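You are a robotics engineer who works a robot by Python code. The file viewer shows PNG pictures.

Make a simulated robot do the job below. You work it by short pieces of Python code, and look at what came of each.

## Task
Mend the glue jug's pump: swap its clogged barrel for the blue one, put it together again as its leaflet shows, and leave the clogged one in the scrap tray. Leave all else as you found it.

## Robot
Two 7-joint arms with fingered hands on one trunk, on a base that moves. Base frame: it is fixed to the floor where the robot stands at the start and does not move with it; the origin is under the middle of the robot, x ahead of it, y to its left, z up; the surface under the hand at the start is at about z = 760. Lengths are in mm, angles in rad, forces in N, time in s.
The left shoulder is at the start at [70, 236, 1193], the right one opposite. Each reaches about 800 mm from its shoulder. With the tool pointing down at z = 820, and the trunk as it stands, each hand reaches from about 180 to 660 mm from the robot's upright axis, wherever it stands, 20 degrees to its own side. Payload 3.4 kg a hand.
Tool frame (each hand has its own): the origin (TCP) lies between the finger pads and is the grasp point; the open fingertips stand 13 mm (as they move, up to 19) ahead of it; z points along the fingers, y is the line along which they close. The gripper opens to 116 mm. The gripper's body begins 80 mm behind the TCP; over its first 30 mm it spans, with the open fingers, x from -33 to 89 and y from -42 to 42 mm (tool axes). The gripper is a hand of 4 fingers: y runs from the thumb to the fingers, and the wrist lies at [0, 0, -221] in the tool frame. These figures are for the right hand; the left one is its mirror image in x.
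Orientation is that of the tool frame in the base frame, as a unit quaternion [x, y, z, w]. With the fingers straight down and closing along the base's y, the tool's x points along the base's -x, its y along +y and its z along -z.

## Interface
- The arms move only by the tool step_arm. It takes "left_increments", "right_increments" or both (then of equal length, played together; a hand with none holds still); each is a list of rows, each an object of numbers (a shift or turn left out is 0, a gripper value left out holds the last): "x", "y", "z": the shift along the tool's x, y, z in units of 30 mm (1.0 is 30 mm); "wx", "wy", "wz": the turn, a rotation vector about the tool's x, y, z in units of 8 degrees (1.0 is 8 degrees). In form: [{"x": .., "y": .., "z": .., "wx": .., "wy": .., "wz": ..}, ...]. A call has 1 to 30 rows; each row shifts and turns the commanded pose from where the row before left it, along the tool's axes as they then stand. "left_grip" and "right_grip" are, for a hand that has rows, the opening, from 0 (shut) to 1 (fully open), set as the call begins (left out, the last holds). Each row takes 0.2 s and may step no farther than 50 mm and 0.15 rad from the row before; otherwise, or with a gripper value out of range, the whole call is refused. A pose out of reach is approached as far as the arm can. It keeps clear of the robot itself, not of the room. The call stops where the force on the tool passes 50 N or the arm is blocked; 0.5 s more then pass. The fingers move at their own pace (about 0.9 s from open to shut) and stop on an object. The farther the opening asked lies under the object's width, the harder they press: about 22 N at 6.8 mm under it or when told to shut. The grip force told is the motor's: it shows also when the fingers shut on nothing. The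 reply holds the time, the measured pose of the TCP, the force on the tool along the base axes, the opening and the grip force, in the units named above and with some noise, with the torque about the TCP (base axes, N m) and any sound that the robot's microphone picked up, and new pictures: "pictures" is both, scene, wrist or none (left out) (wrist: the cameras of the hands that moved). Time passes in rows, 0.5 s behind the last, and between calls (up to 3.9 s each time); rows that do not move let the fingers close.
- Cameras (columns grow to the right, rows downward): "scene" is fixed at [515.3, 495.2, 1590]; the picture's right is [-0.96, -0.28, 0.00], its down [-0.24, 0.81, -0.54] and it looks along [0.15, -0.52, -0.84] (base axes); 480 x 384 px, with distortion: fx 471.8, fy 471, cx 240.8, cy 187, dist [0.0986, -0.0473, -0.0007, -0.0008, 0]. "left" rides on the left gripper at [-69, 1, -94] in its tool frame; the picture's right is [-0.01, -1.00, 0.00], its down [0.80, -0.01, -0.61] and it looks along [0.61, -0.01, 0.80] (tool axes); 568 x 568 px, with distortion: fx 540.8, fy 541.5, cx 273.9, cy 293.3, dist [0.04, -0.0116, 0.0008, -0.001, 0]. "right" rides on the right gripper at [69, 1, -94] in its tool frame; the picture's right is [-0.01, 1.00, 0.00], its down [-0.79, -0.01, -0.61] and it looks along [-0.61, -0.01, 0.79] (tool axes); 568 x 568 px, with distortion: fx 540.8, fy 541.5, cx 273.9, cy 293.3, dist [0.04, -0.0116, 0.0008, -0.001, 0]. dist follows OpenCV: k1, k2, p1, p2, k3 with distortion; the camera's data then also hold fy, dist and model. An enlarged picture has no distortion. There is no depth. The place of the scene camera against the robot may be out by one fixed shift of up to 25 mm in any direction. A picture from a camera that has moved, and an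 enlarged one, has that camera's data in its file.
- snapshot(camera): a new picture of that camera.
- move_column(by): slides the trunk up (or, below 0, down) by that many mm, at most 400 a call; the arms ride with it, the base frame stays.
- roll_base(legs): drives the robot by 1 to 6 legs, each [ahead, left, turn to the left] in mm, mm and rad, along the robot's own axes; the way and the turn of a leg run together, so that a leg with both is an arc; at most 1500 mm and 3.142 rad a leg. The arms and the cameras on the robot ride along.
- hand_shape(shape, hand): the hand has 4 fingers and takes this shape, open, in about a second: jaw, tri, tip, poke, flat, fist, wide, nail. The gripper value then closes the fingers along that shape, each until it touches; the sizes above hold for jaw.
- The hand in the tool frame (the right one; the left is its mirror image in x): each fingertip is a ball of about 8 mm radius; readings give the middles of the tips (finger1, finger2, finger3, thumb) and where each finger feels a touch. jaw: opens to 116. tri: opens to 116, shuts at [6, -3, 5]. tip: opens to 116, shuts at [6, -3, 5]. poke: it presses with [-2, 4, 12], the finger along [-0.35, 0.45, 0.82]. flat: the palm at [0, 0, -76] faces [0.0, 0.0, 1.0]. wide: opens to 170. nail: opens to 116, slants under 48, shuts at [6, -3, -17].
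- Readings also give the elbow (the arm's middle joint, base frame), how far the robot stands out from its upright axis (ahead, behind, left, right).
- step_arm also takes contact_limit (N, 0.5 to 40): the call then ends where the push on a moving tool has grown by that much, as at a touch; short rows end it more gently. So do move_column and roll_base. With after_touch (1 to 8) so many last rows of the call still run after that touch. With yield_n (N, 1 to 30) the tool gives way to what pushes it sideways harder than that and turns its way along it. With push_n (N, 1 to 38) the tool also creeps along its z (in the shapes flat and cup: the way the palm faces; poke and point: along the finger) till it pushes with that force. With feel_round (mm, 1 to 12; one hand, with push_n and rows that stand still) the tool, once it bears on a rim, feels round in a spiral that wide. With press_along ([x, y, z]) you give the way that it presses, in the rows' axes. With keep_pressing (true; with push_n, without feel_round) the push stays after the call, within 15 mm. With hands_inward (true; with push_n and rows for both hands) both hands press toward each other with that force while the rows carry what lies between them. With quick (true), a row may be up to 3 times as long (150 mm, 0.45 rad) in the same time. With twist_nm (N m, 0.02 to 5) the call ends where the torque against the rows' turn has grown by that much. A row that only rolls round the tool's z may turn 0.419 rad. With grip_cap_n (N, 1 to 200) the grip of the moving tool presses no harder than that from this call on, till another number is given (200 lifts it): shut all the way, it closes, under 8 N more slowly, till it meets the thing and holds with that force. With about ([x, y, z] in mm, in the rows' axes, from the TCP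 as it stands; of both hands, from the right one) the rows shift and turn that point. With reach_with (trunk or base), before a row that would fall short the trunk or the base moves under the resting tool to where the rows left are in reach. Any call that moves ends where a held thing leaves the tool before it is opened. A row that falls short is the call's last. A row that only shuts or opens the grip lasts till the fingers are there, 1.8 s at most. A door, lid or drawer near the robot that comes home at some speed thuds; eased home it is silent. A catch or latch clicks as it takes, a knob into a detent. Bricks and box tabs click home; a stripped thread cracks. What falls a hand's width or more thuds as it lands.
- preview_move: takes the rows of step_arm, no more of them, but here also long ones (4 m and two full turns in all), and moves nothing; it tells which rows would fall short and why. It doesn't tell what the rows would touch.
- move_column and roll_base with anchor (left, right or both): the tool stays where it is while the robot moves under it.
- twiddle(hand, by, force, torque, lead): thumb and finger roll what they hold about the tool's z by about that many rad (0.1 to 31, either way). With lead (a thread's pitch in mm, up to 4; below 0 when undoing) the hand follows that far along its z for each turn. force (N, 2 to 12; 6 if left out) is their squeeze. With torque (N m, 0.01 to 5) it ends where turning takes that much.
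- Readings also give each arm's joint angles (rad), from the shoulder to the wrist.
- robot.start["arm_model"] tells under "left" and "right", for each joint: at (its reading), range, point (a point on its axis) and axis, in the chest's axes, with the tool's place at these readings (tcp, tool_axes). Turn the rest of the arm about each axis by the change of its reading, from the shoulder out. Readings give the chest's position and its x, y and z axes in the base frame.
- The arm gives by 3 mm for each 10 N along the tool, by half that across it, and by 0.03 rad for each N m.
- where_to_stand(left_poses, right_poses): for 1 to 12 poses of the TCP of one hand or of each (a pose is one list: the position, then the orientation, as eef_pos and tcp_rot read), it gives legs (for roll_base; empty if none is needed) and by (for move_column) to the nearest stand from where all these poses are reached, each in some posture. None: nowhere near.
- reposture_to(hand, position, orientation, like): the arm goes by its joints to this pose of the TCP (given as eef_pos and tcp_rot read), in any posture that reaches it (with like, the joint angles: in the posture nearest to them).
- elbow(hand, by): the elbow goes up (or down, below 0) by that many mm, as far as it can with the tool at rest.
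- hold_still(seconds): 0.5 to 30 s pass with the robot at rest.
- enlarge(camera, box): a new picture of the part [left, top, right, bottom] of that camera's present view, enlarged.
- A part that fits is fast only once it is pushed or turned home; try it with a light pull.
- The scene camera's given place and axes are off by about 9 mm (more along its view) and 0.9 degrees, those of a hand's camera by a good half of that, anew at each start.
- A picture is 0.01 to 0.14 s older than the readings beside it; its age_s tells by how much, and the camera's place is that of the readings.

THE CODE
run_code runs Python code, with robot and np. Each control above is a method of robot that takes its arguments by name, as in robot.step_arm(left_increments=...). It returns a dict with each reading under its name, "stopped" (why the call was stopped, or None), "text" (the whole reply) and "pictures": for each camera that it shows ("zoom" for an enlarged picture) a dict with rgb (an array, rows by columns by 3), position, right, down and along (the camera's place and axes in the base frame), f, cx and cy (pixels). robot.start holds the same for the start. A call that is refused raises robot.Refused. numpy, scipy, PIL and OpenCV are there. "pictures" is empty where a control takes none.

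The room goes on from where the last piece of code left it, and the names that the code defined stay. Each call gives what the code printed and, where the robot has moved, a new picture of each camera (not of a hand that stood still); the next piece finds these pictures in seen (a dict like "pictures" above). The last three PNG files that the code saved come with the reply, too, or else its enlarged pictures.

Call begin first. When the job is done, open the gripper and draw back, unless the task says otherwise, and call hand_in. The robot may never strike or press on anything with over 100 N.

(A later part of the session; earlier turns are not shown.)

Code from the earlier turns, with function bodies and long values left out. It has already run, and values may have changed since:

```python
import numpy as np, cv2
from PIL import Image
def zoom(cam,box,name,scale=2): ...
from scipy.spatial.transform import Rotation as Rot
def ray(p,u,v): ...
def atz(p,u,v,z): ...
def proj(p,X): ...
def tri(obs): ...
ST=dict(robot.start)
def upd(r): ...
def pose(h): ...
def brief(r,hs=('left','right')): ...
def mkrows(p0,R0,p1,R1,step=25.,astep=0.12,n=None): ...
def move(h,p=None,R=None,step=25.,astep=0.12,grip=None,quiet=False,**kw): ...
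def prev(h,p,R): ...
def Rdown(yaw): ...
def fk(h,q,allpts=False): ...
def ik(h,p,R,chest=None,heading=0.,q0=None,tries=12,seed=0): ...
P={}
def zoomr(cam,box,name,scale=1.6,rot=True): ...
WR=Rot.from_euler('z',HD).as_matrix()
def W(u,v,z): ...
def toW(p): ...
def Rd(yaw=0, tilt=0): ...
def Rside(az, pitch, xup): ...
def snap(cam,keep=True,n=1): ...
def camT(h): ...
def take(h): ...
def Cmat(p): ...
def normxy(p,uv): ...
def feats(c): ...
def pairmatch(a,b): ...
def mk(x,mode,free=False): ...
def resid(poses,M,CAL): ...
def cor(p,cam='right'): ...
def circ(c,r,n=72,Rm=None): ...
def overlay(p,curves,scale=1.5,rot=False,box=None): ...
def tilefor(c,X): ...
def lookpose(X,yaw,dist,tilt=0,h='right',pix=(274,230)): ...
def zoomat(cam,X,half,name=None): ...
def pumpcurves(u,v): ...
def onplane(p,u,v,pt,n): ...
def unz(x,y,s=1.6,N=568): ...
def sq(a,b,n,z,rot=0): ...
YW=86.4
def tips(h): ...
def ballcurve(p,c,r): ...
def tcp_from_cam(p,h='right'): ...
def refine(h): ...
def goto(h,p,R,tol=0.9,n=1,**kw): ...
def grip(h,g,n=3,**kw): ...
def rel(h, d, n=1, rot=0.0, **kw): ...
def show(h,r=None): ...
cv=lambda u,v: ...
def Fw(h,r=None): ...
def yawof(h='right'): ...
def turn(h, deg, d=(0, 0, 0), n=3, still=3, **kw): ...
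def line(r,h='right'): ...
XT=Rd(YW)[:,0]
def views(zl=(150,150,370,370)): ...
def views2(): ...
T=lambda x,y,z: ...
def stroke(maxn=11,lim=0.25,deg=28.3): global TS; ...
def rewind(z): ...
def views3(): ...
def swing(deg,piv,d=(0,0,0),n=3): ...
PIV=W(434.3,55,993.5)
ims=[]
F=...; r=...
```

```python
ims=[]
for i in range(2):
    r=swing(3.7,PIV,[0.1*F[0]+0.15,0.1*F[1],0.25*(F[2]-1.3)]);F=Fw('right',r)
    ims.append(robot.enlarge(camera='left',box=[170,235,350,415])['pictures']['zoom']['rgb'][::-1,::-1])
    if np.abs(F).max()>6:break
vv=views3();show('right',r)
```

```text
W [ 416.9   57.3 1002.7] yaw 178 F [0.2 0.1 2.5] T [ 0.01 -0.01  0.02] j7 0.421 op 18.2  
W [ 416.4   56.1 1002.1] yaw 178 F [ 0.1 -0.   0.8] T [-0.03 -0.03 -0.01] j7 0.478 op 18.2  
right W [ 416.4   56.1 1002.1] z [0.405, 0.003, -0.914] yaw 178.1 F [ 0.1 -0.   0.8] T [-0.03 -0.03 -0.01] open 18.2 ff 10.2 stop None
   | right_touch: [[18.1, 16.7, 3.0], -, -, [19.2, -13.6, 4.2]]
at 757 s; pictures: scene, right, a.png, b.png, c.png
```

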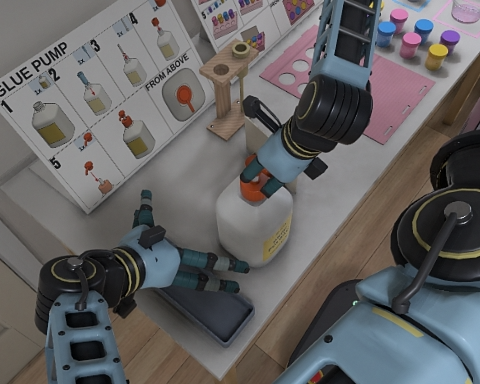

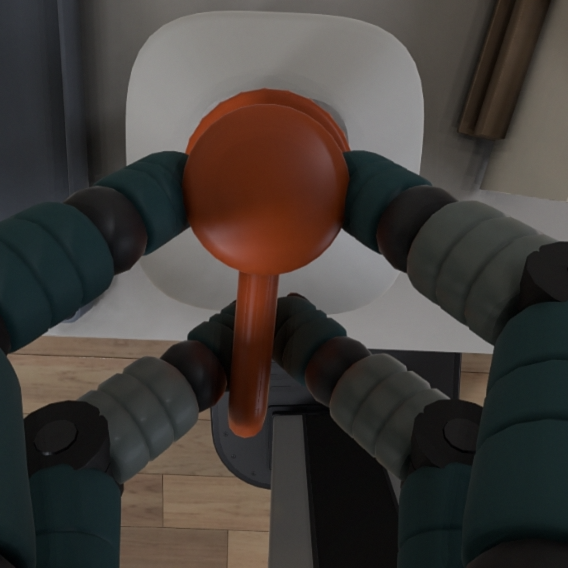

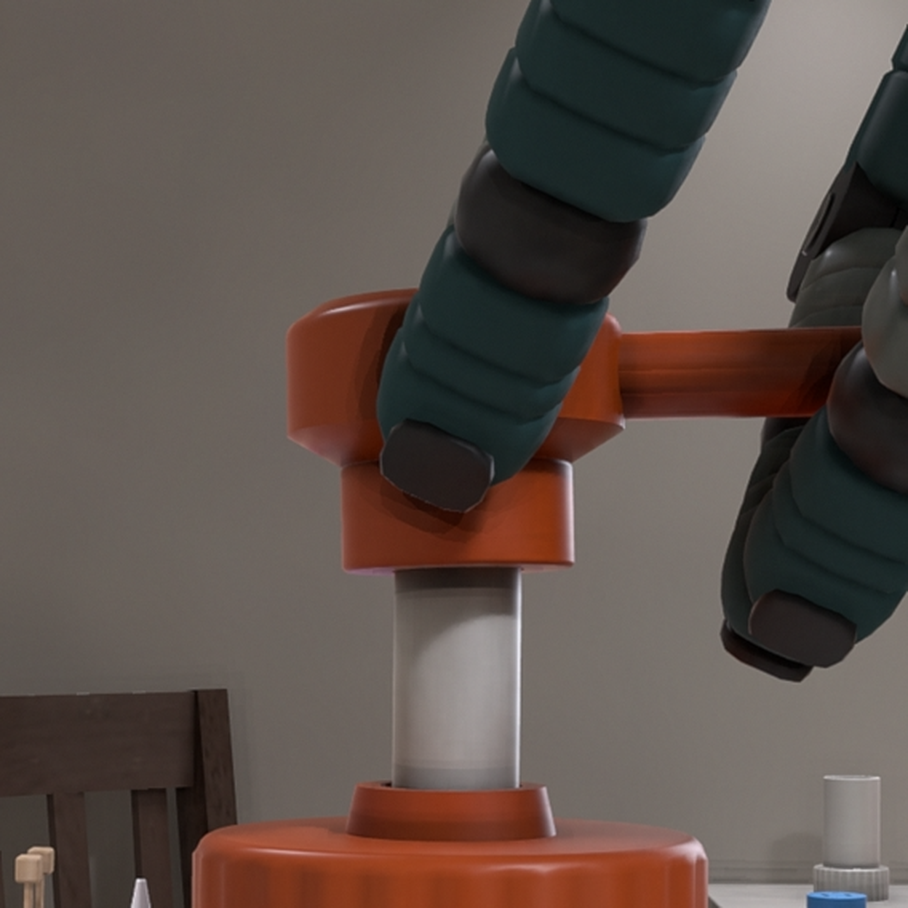

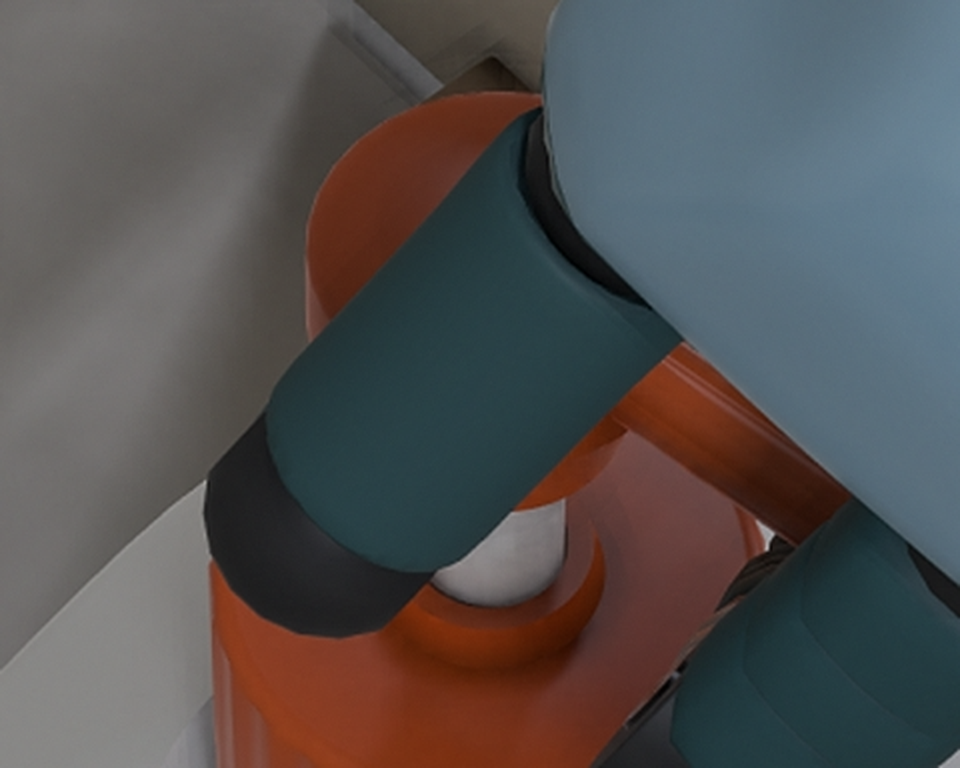

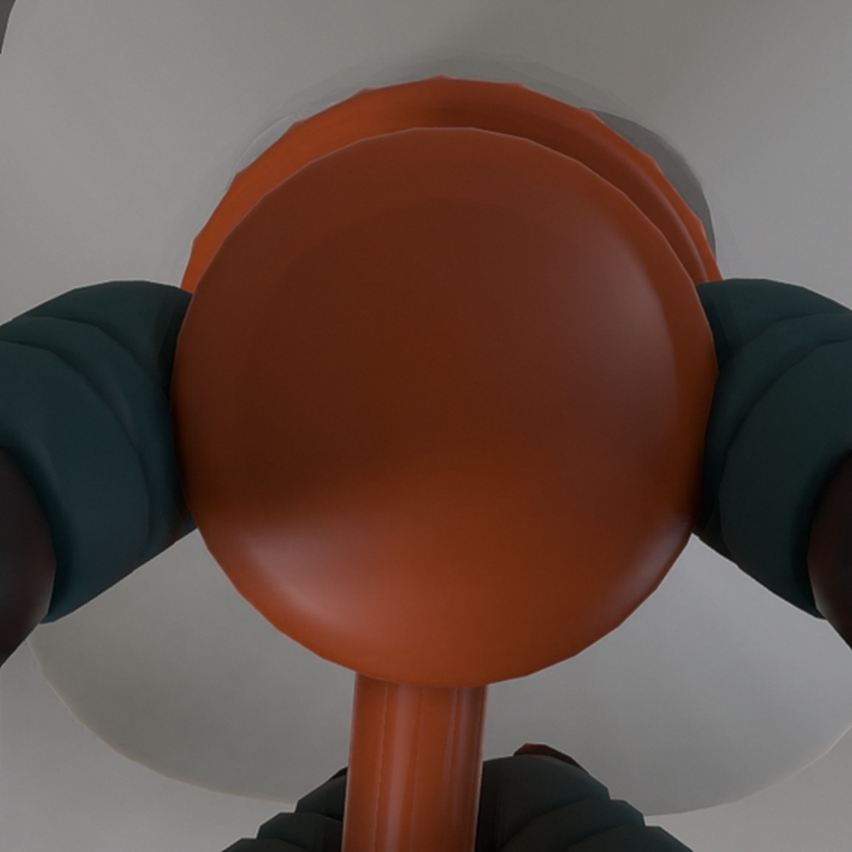

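```python
r=swing(1.2,PIV,[0.4,0,0]);F=Fw('right',r)
ims=[]
for i in range(3):
    r=turn('right',0,[0,0.1*F[1],-1.1],n=2,still=3);line(r);F=Fw('right',r)
    ims.append(robot.enlarge(camera='left',box=[170,235,350,415])['pictures']['zoom']['rgb'][::-1,::-1])
    if F[2]>7 or 'heard' in r['text']:break
Image.fromarray(np.hstack(ims)).save('a.png')
```

```text
W [ 417.2   57.  1001.2] yaw 178 F [-0.1 -0.2  1.3] T [-0.02 -0.04 -0.01] j7 0.49 op 18.2  
W [ 416.5   58.3 1000.8] yaw 178 F [ 0.2 -0.   3.9] T [ 0.   -0.07 -0.01] j7 0.492 op 18.2  
W [ 415.3   57.2 1000.4] yaw 178 F [-0.1 -0.1  4.4] T [-0.01 -0.06  0.03] j7 0.494 op 18.2  
W [416.4  57.6 999.8] yaw 178 F [ 0.1 -0.7  6.8] T [ 0.01 -0.11  0.01] j7 0.496 op 18.2
at 763 s; pictures: scene, a.png
```

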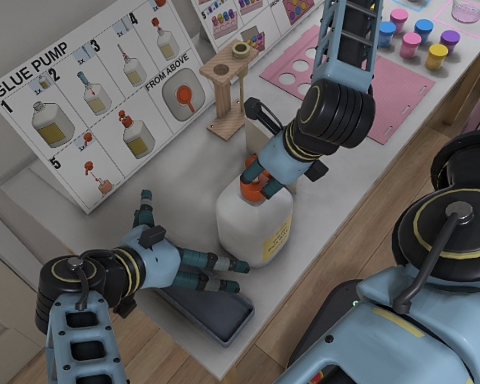

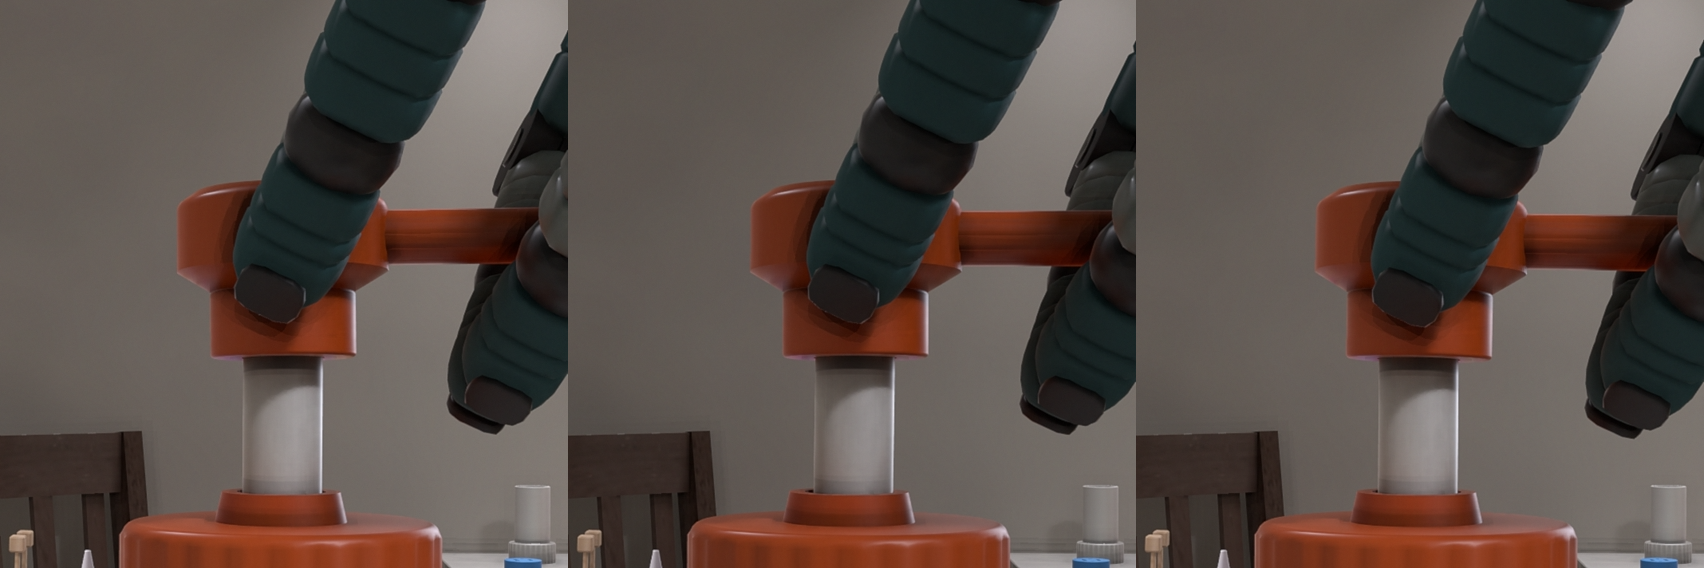

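```python
r=turn('right',0,[0,0,2.4],n=2,still=3);line(r)
grip('right',0.0,n=2,grip_cap_n=4)
grip('right',0.5,n=5)
r=rel('right',[-8,0,55],n=8,contact_limit=3)
vv=views3()
```

```text
W [ 416.    57.2 1000.8] yaw 178 F [0.3 0.  2.5] T [ 0.   -0.04 -0.01] j7 0.492 op 18.2  
right W [ 415.9   56.6 1000.3] z [0.417, 0.001, -0.909] yaw 178.0 F [0.1 0.1 2.3] T [ 0.02 -0.02 -0.02] open 18.7 ff 4.6 stop None
   | right_touch: [[17.9, 16.8, 4.6], -, -, [19.2, -14.0, 4.1]]
  tips [[19.1, 19.5, 3.9], [-19.4, 5.8, 2.9], [-19.1, -5.1, 2.3], [19.2, -17.3, 2.6]]
right W [415.8  56.3 999.3] z [0.417, 0.001, -0.909] yaw 178.0 F [-0.1  0.1  0.4] T [-0.   -0.02  0.03] open 57.5 ff 0.0 stop None
  tips [[19.2, 37.3, 3.4], [-18.6, 37.0, 3.7], [-19.7, -35.1, 4.0], [19.4, -36.5, 5.3]]
right W [ 407.4   57.3 1055.9] z [0.417, 0.006, -0.909] yaw 178.2 F [ 0.  -0.4 -0.4] T [-0.03 -0.01 -0.02] open 57.5 ff 0.0 stop None
at 770 s; pictures: scene, right, a.png, b.png, c.png
```

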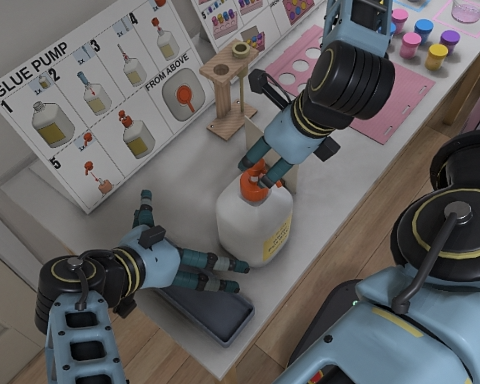

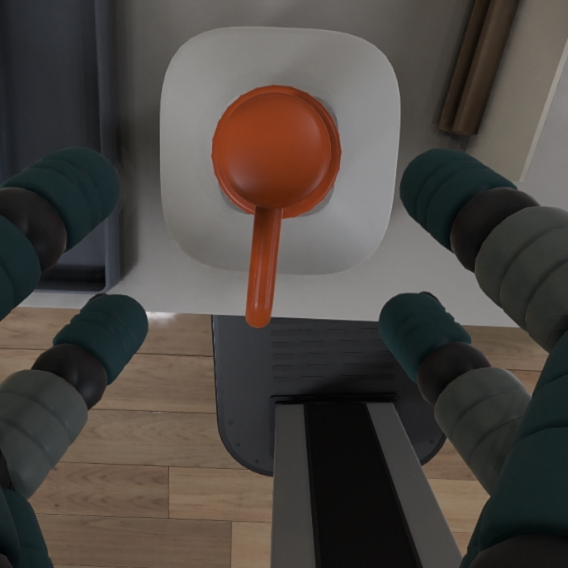

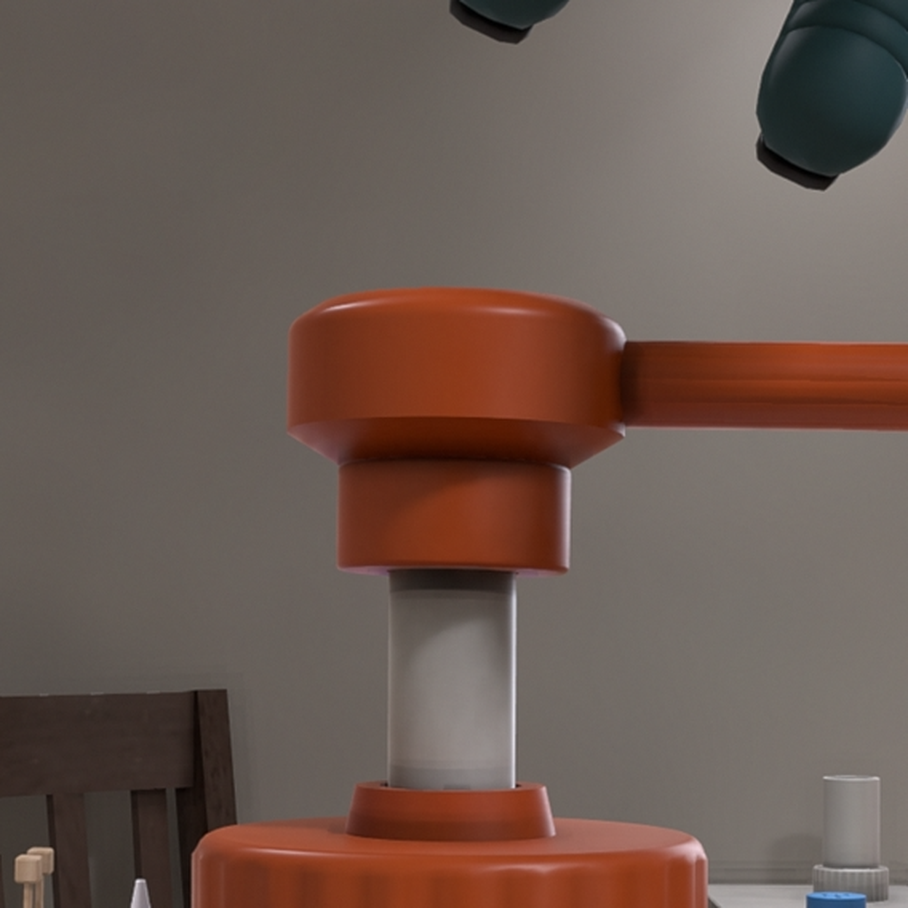

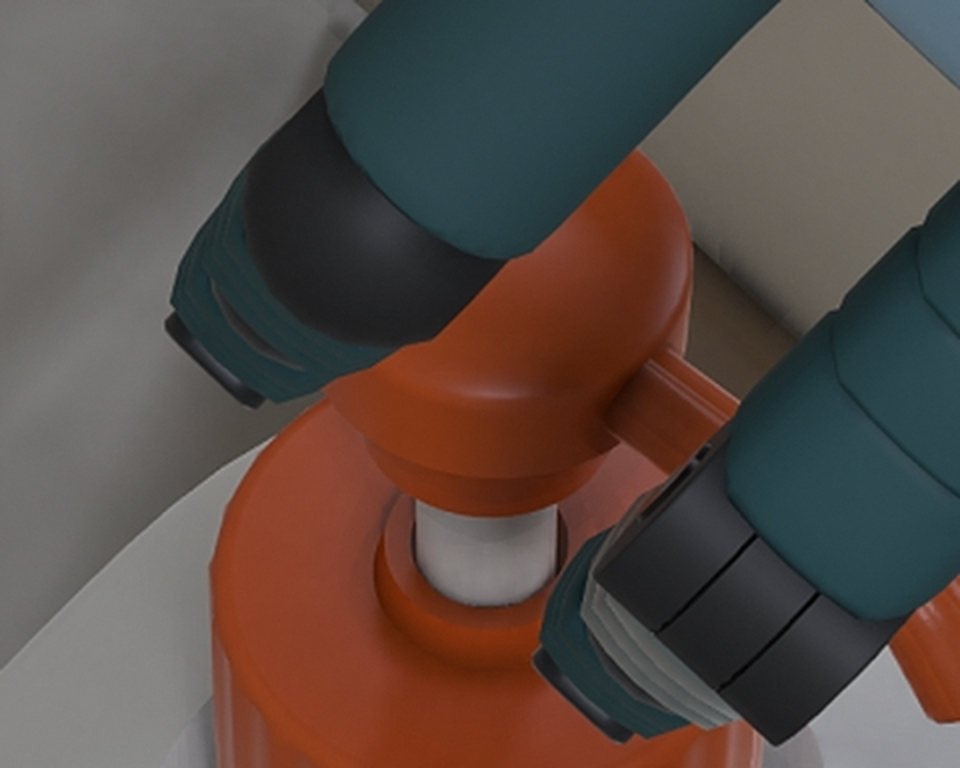

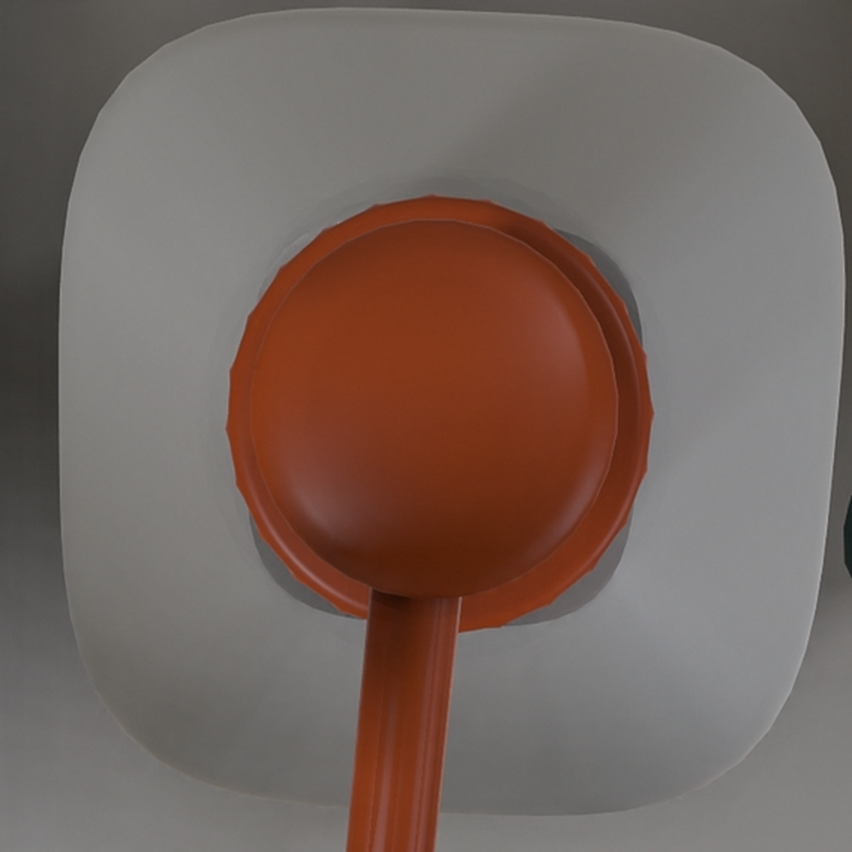

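```python
c=vv[2];hd=toW(atz(c,434/1.5,409/1.5,1013));print(hd)
r=goto('right',W(425,50,1075),Rd(178),n=0)
r=turn('right',-91.6,n=7,still=0);line(r)
r=goto('right',W(434.2,55.2,1036)+19*XT,Rd(YW),grip=0.0,grip_cap_n=10,step=10)
grip('right',0.0,n=3)
vv=views3()
```

```text
[ 434.92   54.43 1013.  ]
right W [ 424.8   50.5 1074.5] z [-0.003, -0.0, -1.0] yaw 178.0 F [-0.3 -0.   0.5] T [ 0.01 -0.02  0.  ] open 57.5 ff 0.0 stop None
W [ 425.    49.3 1075. ] yaw 86 F [0.9 0.6 0.2] T [ 0.03  0.02 -0.03] j7 1.717 op 57.5  
right W [ 433.4   35.6 1033.9] z [-0.003, -0.003, -1.0] yaw 86.3 F [0.2 0.2 0.6] T [0.02 0.02 0.04] open 0.1 ff 10.0 stop None
right W [ 433.1   35.4 1032.4] z [-0.002, -0.003, -1.0] yaw 86.3 F [ 0.4 -0.3  0. ] T [-0.01  0.02 -0.03] open 0.1 ff 10.1 stop None
  tips [[18.2, 7.3, 5.0], [-18.2, 5.8, 3.8], [-18.8, -4.5, 3.7], [17.5, -4.6, 3.6]]
at 777 s; pictures: scene, right, a.png, b.png, c.png
```

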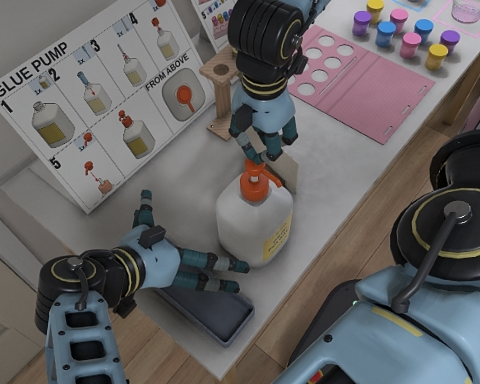

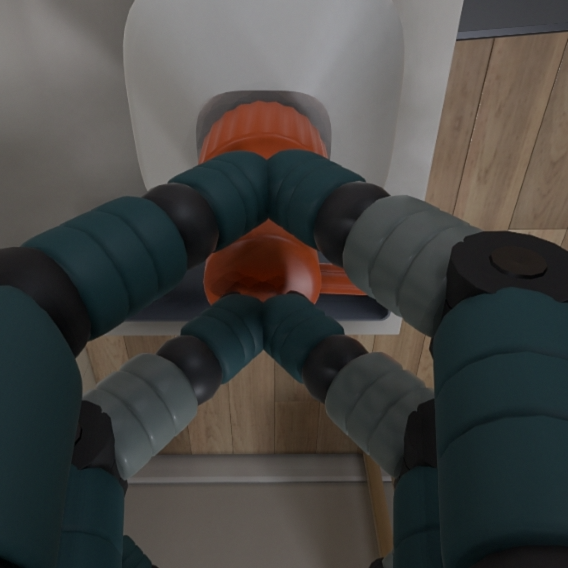

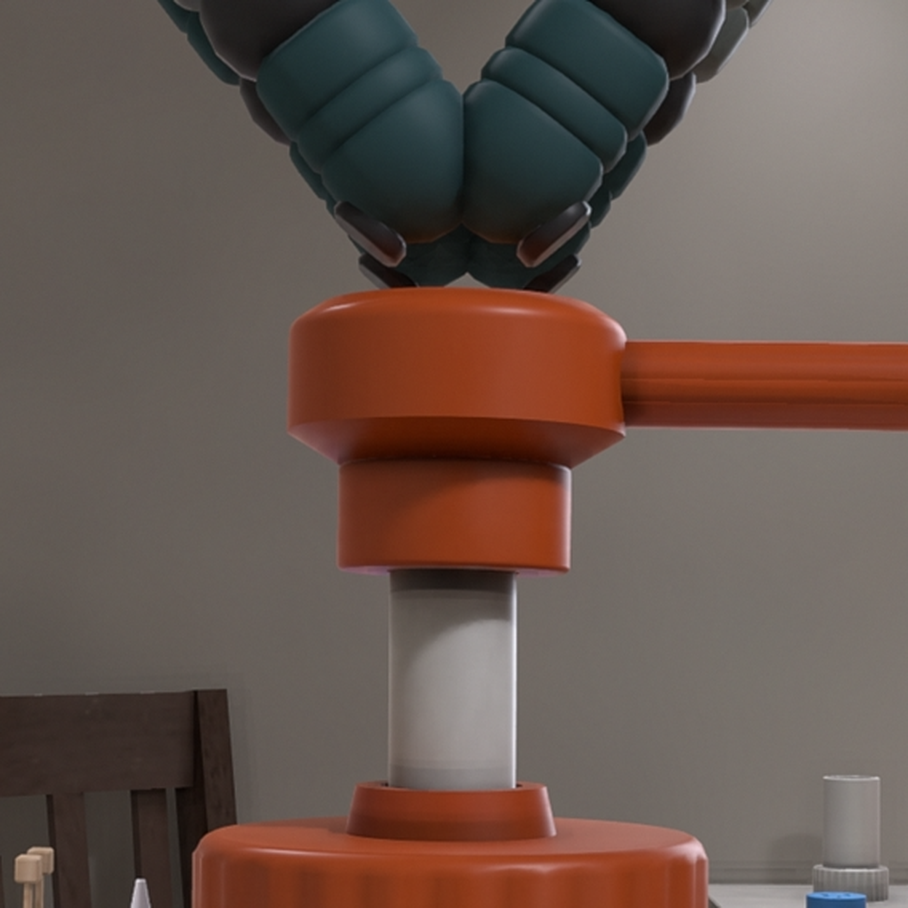

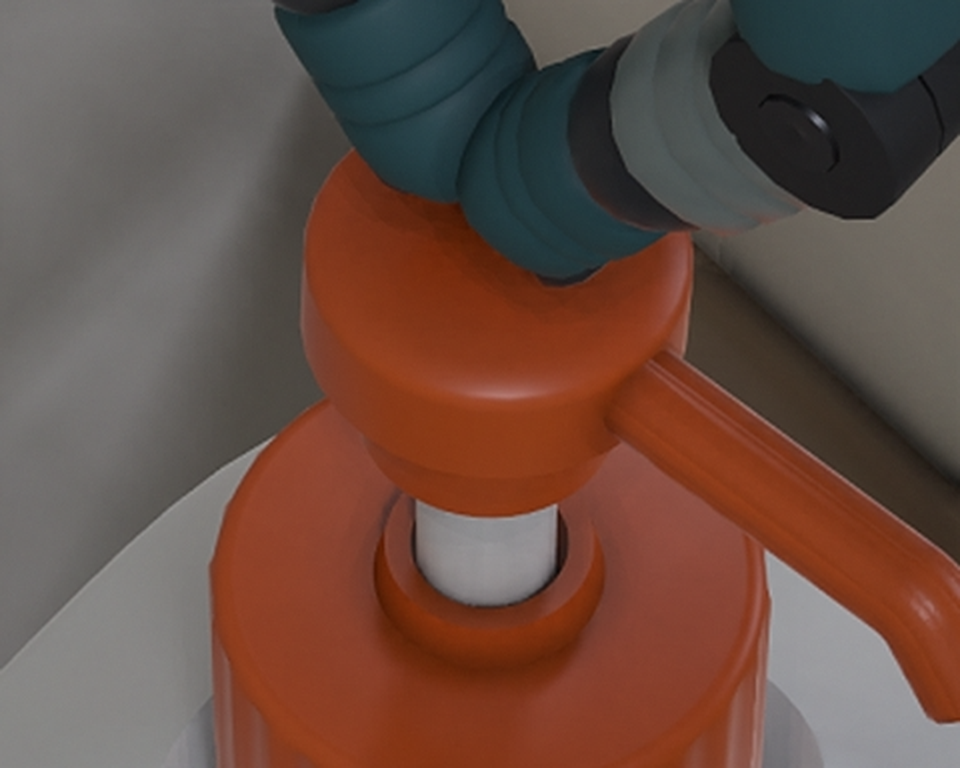

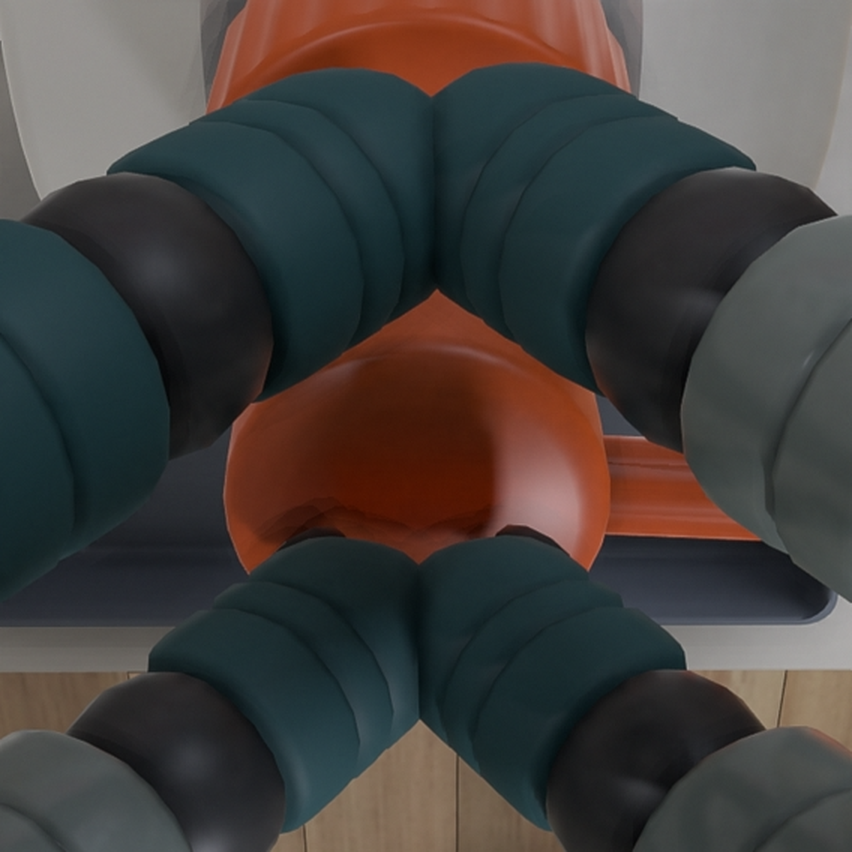

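```python
r=turn('right',0,[0.8,0,-1],n=1,still=0)
r=turn('right',0,[0,0,-6],n=8,contact_limit=2.5,still=0);line(r)
ims=[];F=Fw('right')
for i in range(10):
    r=turn('right',0,[0.08*F[0],0.08*F[1],-1.6],n=2,still=3);line(r);F=Fw('right',r)
    ims.append(robot.enlarge(camera='left',box=[200,255,320,375])['pictures']['zoom']['rgb'][::-1,::-1])
    if r['stopped'] or F[2]>16 or 'heard' in r['text'] or np.abs(F[:2]).max()>3.5:break
Image.fromarray(np.hstack([ims[0],ims[len(ims)//2],ims[-1]])).save('a.png')
```

```text
W [ 433.7   36.2 1030.1] yaw 86 F [0.8 1.  0.6] T [0.04 0.01 0.01] j7 1.667 op 0.1 stopped in row 8 (right hand): the force on the tool changed by as much as was asked; the commanded pose now lies on the row's line, as far along as the tool got 
W [ 433.7   36.8 1030.6] yaw 86 F [-0.1 -0.1  0.8] T [ 0.01  0.03 -0.01] j7 1.669 op 0.1  
W [ 433.7   36.8 1028.8] yaw 86 F [-0.4  0.4  6.3] T [0.16 0.02 0.01] j7 1.663 op 0.1  
W [ 433.9   36.9 1028.6] yaw 87 F [-0.4  0.   8.9] T [0.16 0.   0.03] j7 1.66 op 0.1  
W [ 433.6   37.4 1027.4] yaw 87 F [-0.4 -0.4  9.1] T [ 0.19  0.01 -0.01] j7 1.66 op 0.1  
W [ 433.4   35.7 1025.6] yaw 87 F [-0.5  0.4  7.6] T [ 0.18 -0.01 -0.01] j7 1.658 op 0.1  ['heard: snap']
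at 785 s; pictures: scene, right, a.png
```

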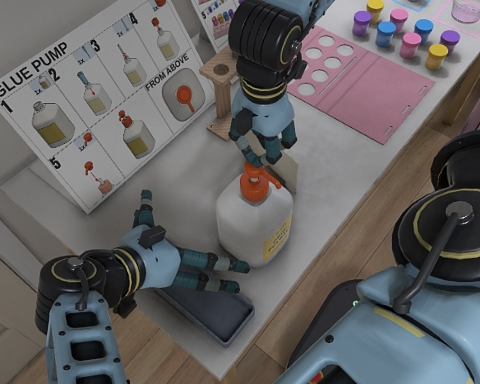

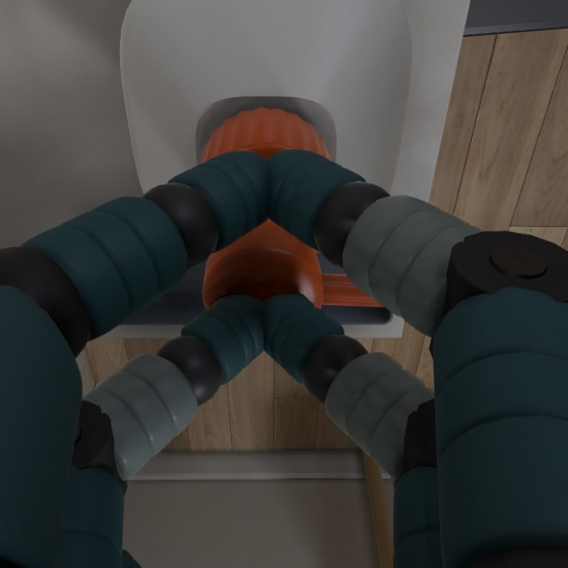

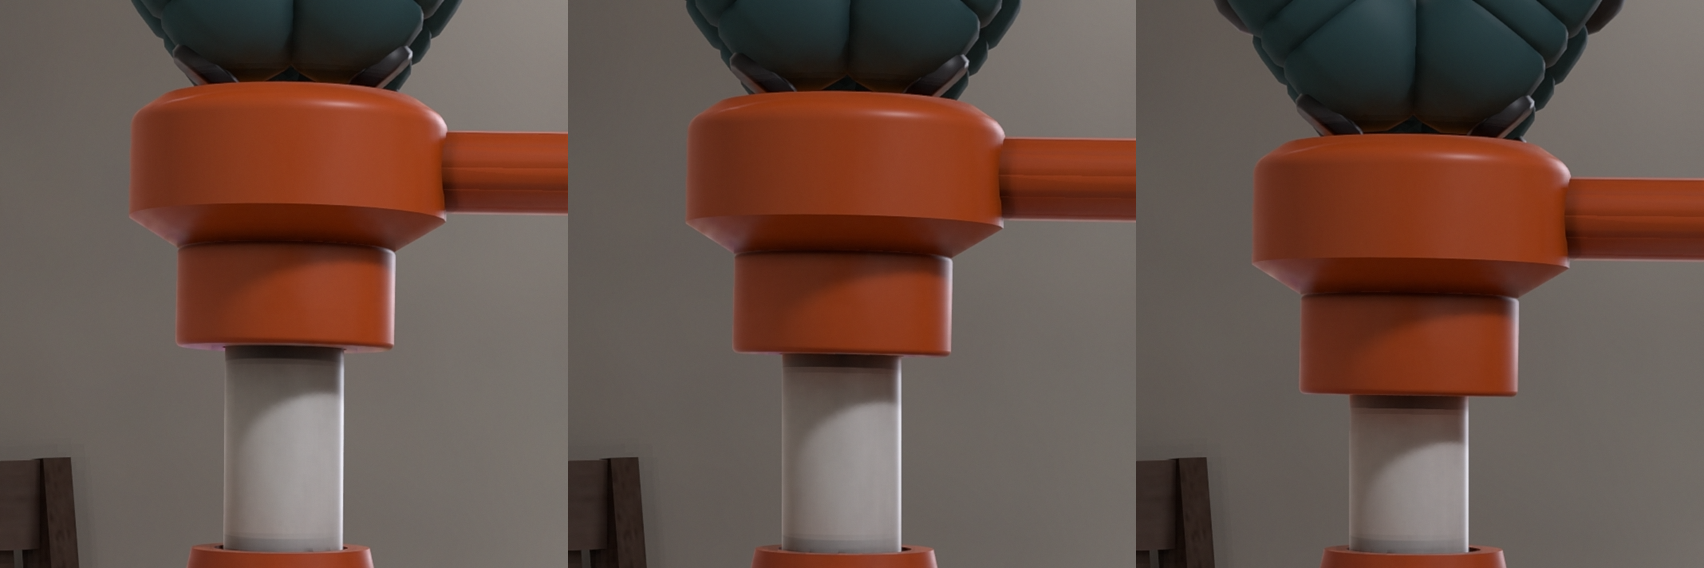

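```python
r=turn('right',0,[0,0,-1.6],n=2,still=3);line(r)
r=rel('right',[0,0,45],n=6)
grip('right',0.9,n=3)
a=zoomr('left',[130,150,370,390],'a.png')
# camera straight above the jug
Rt=Rd(176.4,-25)
p,R=lookpose(W(434.3,55.2,1000),176.4,230,tilt=-25,pix=(274,175))
r=goto('right',p,R,n=0)
top=zoomat('right',W(434.3,55.2,960),170);P['top1']=top
Image.fromarray(top['rgb']).resize((852,852),Image.LANCZOS).save('b.png')
print(toW(top['position']))
```

```text
W [ 433.6   36.3 1025.1] yaw 87 F [-0.4 -0.2 10.5] T [ 0.2  -0.02  0.  ] j7 1.658 op 0.1  
right W [ 433.    37.1 1065.7] z [-0.004, 0.003, -1.0] yaw 86.4 F [0.2 0.1 0. ] T [ 0.01 -0.04  0.02] open 0.1 ff 10.1 stop None
right W [ 433.2   37.3 1064.8] z [-0.003, 0.002, -1.0] yaw 86.4 F [ 0.2 -0.1 -0.1] T [-0.03  0.01  0.  ] open 103.3 ff 0.1 stop None
  tips [[19.6, 60.1, 4.9], [-18.9, 60.2, 5.0], [-19.2, -60.4, 4.4], [18.0, -60.2, 4.6]]
right W [ 412.4   57.3 1116.4] z [0.427, -0.028, -0.904] yaw 176.2 F [0.6 0.  0.3] T [ 0.03 -0.01  0.  ] open 103.3 ff 0.1 stop None
[ 433.96   53.11 1233.07]
at 792 s; pictures: scene, right, a.png, b.png
```

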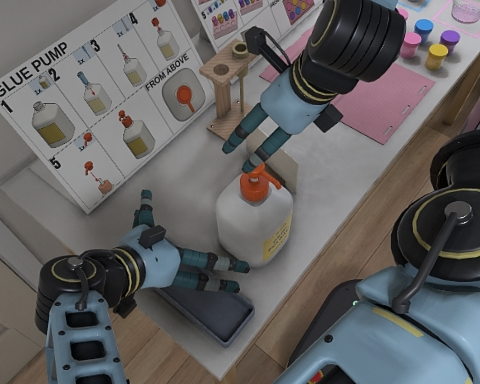

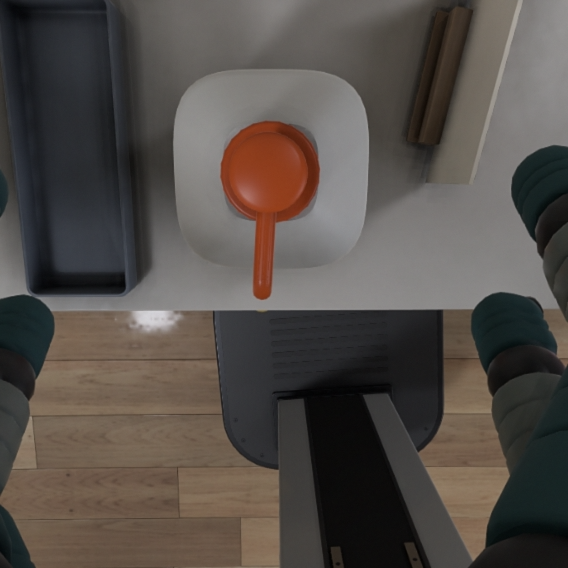

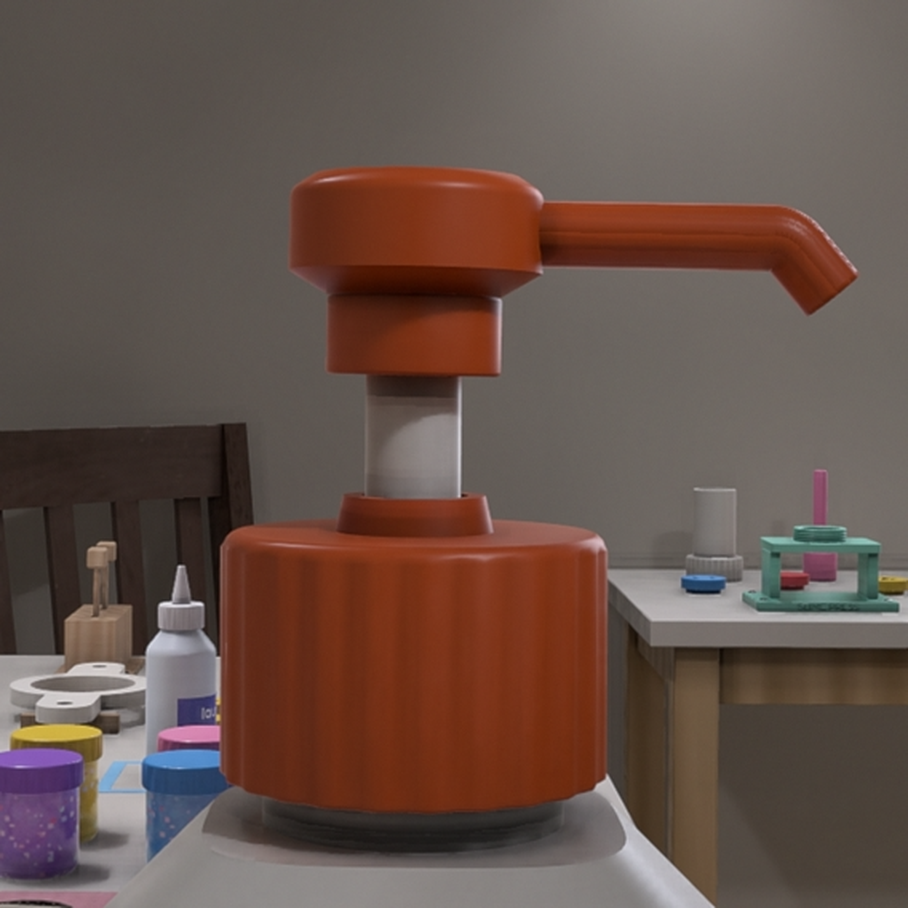

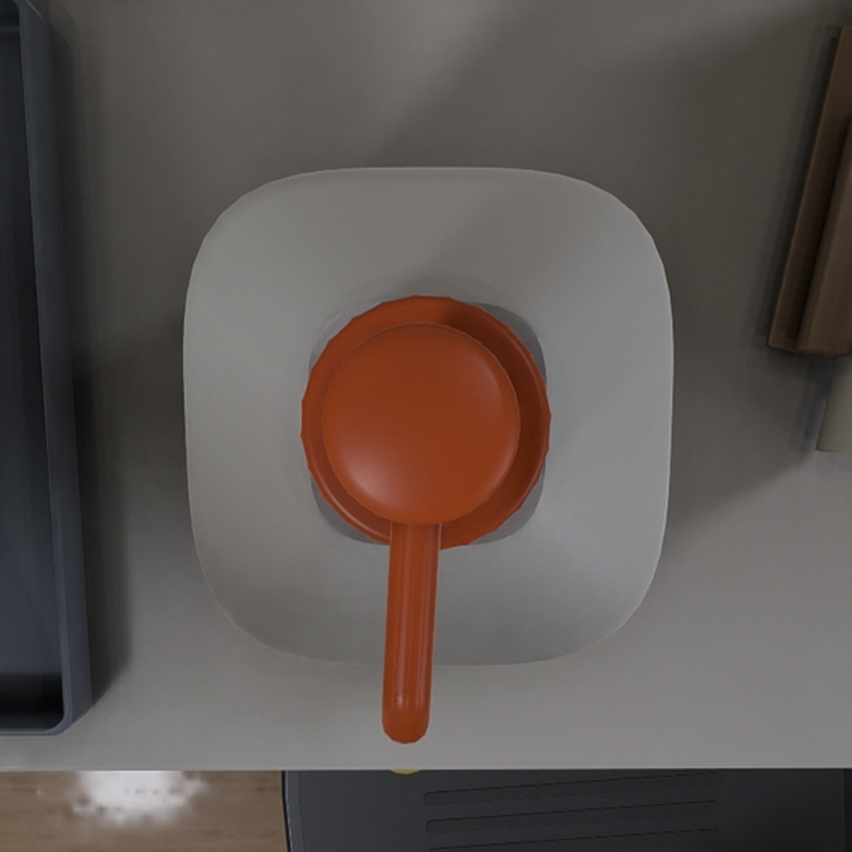

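```python
top=cor(seen['right'])
for n,(u,v) in dict(nearL_out=(24,296),nearR_out=(137,293),nearL_in=(30,289),nearR_in=(126,288),farR=(119,2)).items():print(n,toW(atz(top,u,v,787)))
for n,(p,R) in dict(hand=(W(550,20,1034),Rside(-93.6,0,True)),pre=(W(555,130,1034),Rside(-93.6,0,True)),trayA=(W(404,216,785),Rd(-3.6)),trayA_up=(W(404,216,950),Rd(-3.6)),trayB=(W(514,209,785),Rd(176.4)),trayB_up=(W(514,209,950),Rd(176.4))).items():
    s=ik('left',p,R,tries=8);print(n,[(a,b) for a,b,c in s[:3]])
print(ST['left_joint angles'])
```

```text
nearL_out [348.83 270.25 787.  ]
nearR_out [344.27 176.09 787.  ]
nearL_in [354.39 264.28 787.  ]
nearR_in [349.23 184.7  787.  ]
farR [565.95 159.5  787.  ]
hand [(0.91, [0.95, 0.73, -1.46, 1.27, -0.13, 1.09, -0.48]), (0.86, [0.7, 0.67, -1.05, 1.27, -0.48, 1.15, -0.29]), (0.8, [0.59, 0.6, -0.84, 1.27, -0.66, 1.2, -0.2])]
pre [(0.61, [0.83, 0.83, -1.23, 1.1, -0.26, 1.4, -0.42]), (0.59, [0.73, 0.8, -1.05, 1.1, -0.39, 1.42, -0.36]), (0.56, [0.64, 0.76, -0.86, 1.1, -0.52, 1.45, -0.29])]
trayA [(0.65, [0.14, 0.87, -0.83, 1.86, 0.69, -1.31, 2.28]), (0.59, [0.7, 1.01, -1.53, 1.86, -2.27, 1.08, -0.61]), (0.54, [0.49, 0.99, -1.27, 1.86, -2.33, 1.16, -0.69])]
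trayA_up [(0.22, [0.76, 1.24, -1.18, 2.29, 1.13, -1.45, 2.54]), (0.22, [0.26, 1.08, -0.63, 2.29, 1.0, -1.66, 2.42]), (0.22, [0.57, 1.2, -0.97, 2.29, -2.04, 1.51, -0.64])]
trayB [(0.73, [0.83, 0.76, -1.46, 1.44, -2.07, 1.12, 2.27]), (0.63, [1.15, 0.73, -1.92, 1.44, -1.86, 0.93, 2.37]), (0.6, [0.58, 0.7, -1.08, 1.44, -2.26, 1.27, 2.17])]
trayB_up [(0.61, [1.24, 0.98, -1.55, 1.85, -1.82, 1.37, 2.4]), (0.42, [0.82, 0.92, -1.04, 1.85, -2.01, 1.59, 2.32]), (0.03, [-1.12, 2.45, 0.59, 1.85, -1.36, 0.84, 2.41])]
[1.045, 1.415, -1.55, 1.841, -0.728, 0.991, -0.161]
at 792 s; pictures: none, as the robot has not moved
```

```python
r=goto('right',W(520,-80,1100),Rd(YW),n=0,grip=0.3)
r=goto('right',W(643.3,-199.8,1020),Rd(YW))
OB=np.array([643.3,-199.8,958])
z1=zoomat('right',W(*OB),110)
Image.fromarray(overlay(z1,[circ(W(*OB),12.3),circ(W(*OB),17.8)],1.5)).save('a.png')
r=upd(robot.hand_shape(shape='jaw',hand='left'));print(r['left_opening'])
```

```text
right W [ 520.5  -78.9 1100. ] z [-0.004, -0.001, -1.0] yaw 86.6 F [ 0.5 -0.   0. ] T [ 0.02 -0.    0.01] open 34.7 ff 0.1 stop None
right W [ 642.1 -199.8 1020.5] z [0.003, 0.003, -1.0] yaw 86.5 F [ 0.8  0.6 -0.4] T [-0.02 -0.02  0.01] open 34.7 ff 0.0 stop None
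116.2
at 799 s; pictures: scene, right, left, a.png
```

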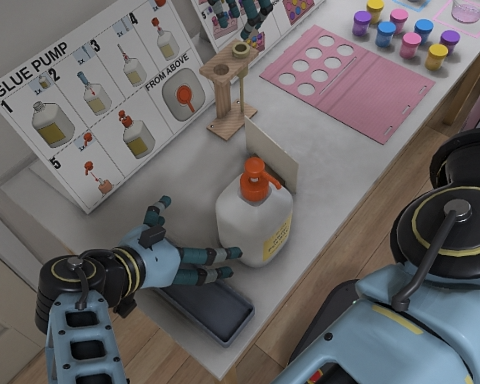

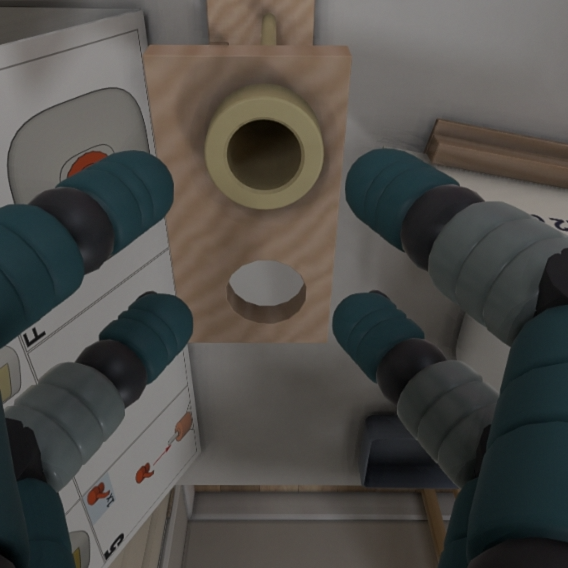

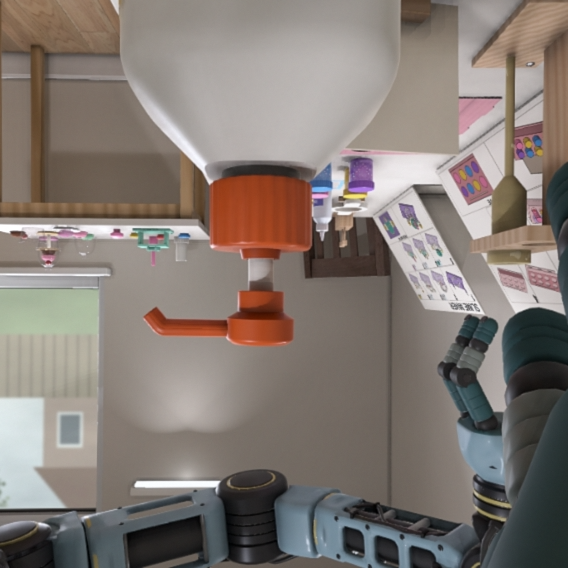

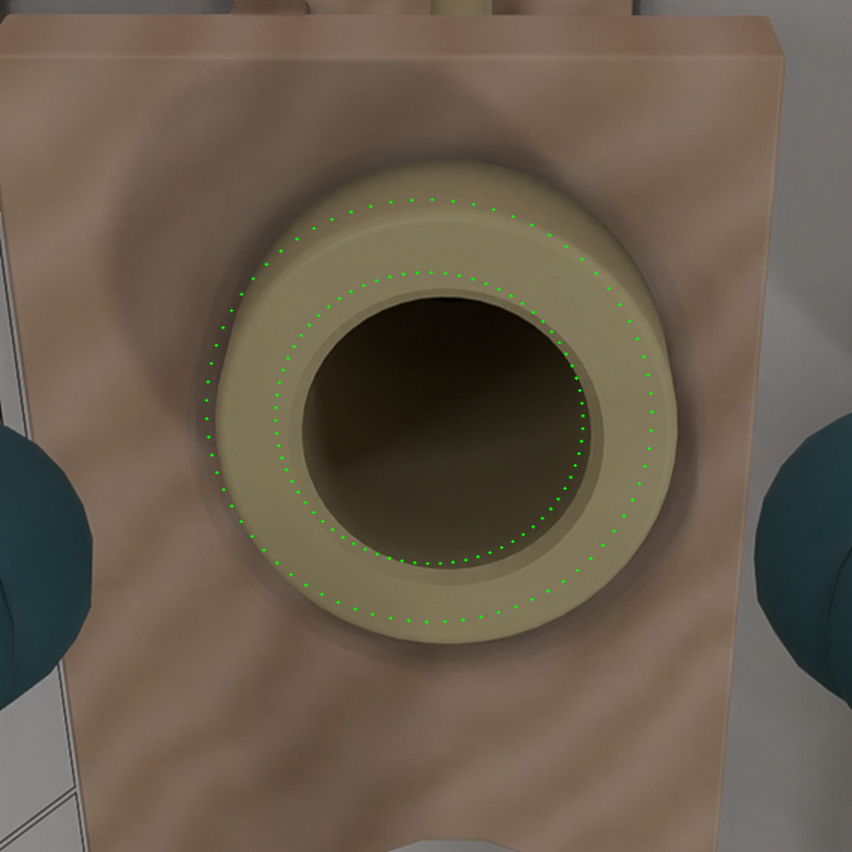

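```python
RS=Rside(-93.6,0,True)
r=goto('left',W(500,230,1034),Rside(-93.6,20,True),n=0,grip=0.5)
r=goto('left',W(558,150,1034),RS)
print(r['left_joint angles'])
r=goto('right',W(642.4,-198.8,975),Rd(YW),step=12)
r=turn('right',0,[0,0,-17],n=17,contact_limit=2.0,still=0);line(r)
```

```text
left W [ 500.5  231.1 1033.7] z [-0.062, -0.939, -0.337] yaw 85.8 F [-0.1 -0.3  0.6] T [-0.01 -0.01  0.01] open 55.0 ff 0.1 stop None
left W [ 559.1  150.4 1034.4] z [-0.056, -0.998, -0.003] yaw 136.2 F [ 0.3  0.  -0.5] T [-0.01  0.01  0.02] open 57.8 ff 0.1 stop None
[0.923, 0.873, -1.381, 1.073, -0.155, 1.431, -0.473]
right W [ 641.8 -198.   975.2] z [-0.007, -0.002, -1.0] yaw 86.6 F [ 0.6 -0.1  0.1] T [ 0.01 -0.04 -0.02] open 34.7 ff 0.1 stop None
W [ 642.7 -199.7  960.1] yaw 87 F [-0.1  0.1 -0.5] T [-0.02 -0.02  0.02] j7 0.742 op 35.2 stopped in row 17 (right hand): the force on the tool changed by as much as was asked; the commanded pose now lies on the row's line, as far along as the tool got
at 809 s; pictures: scene, right, left
```

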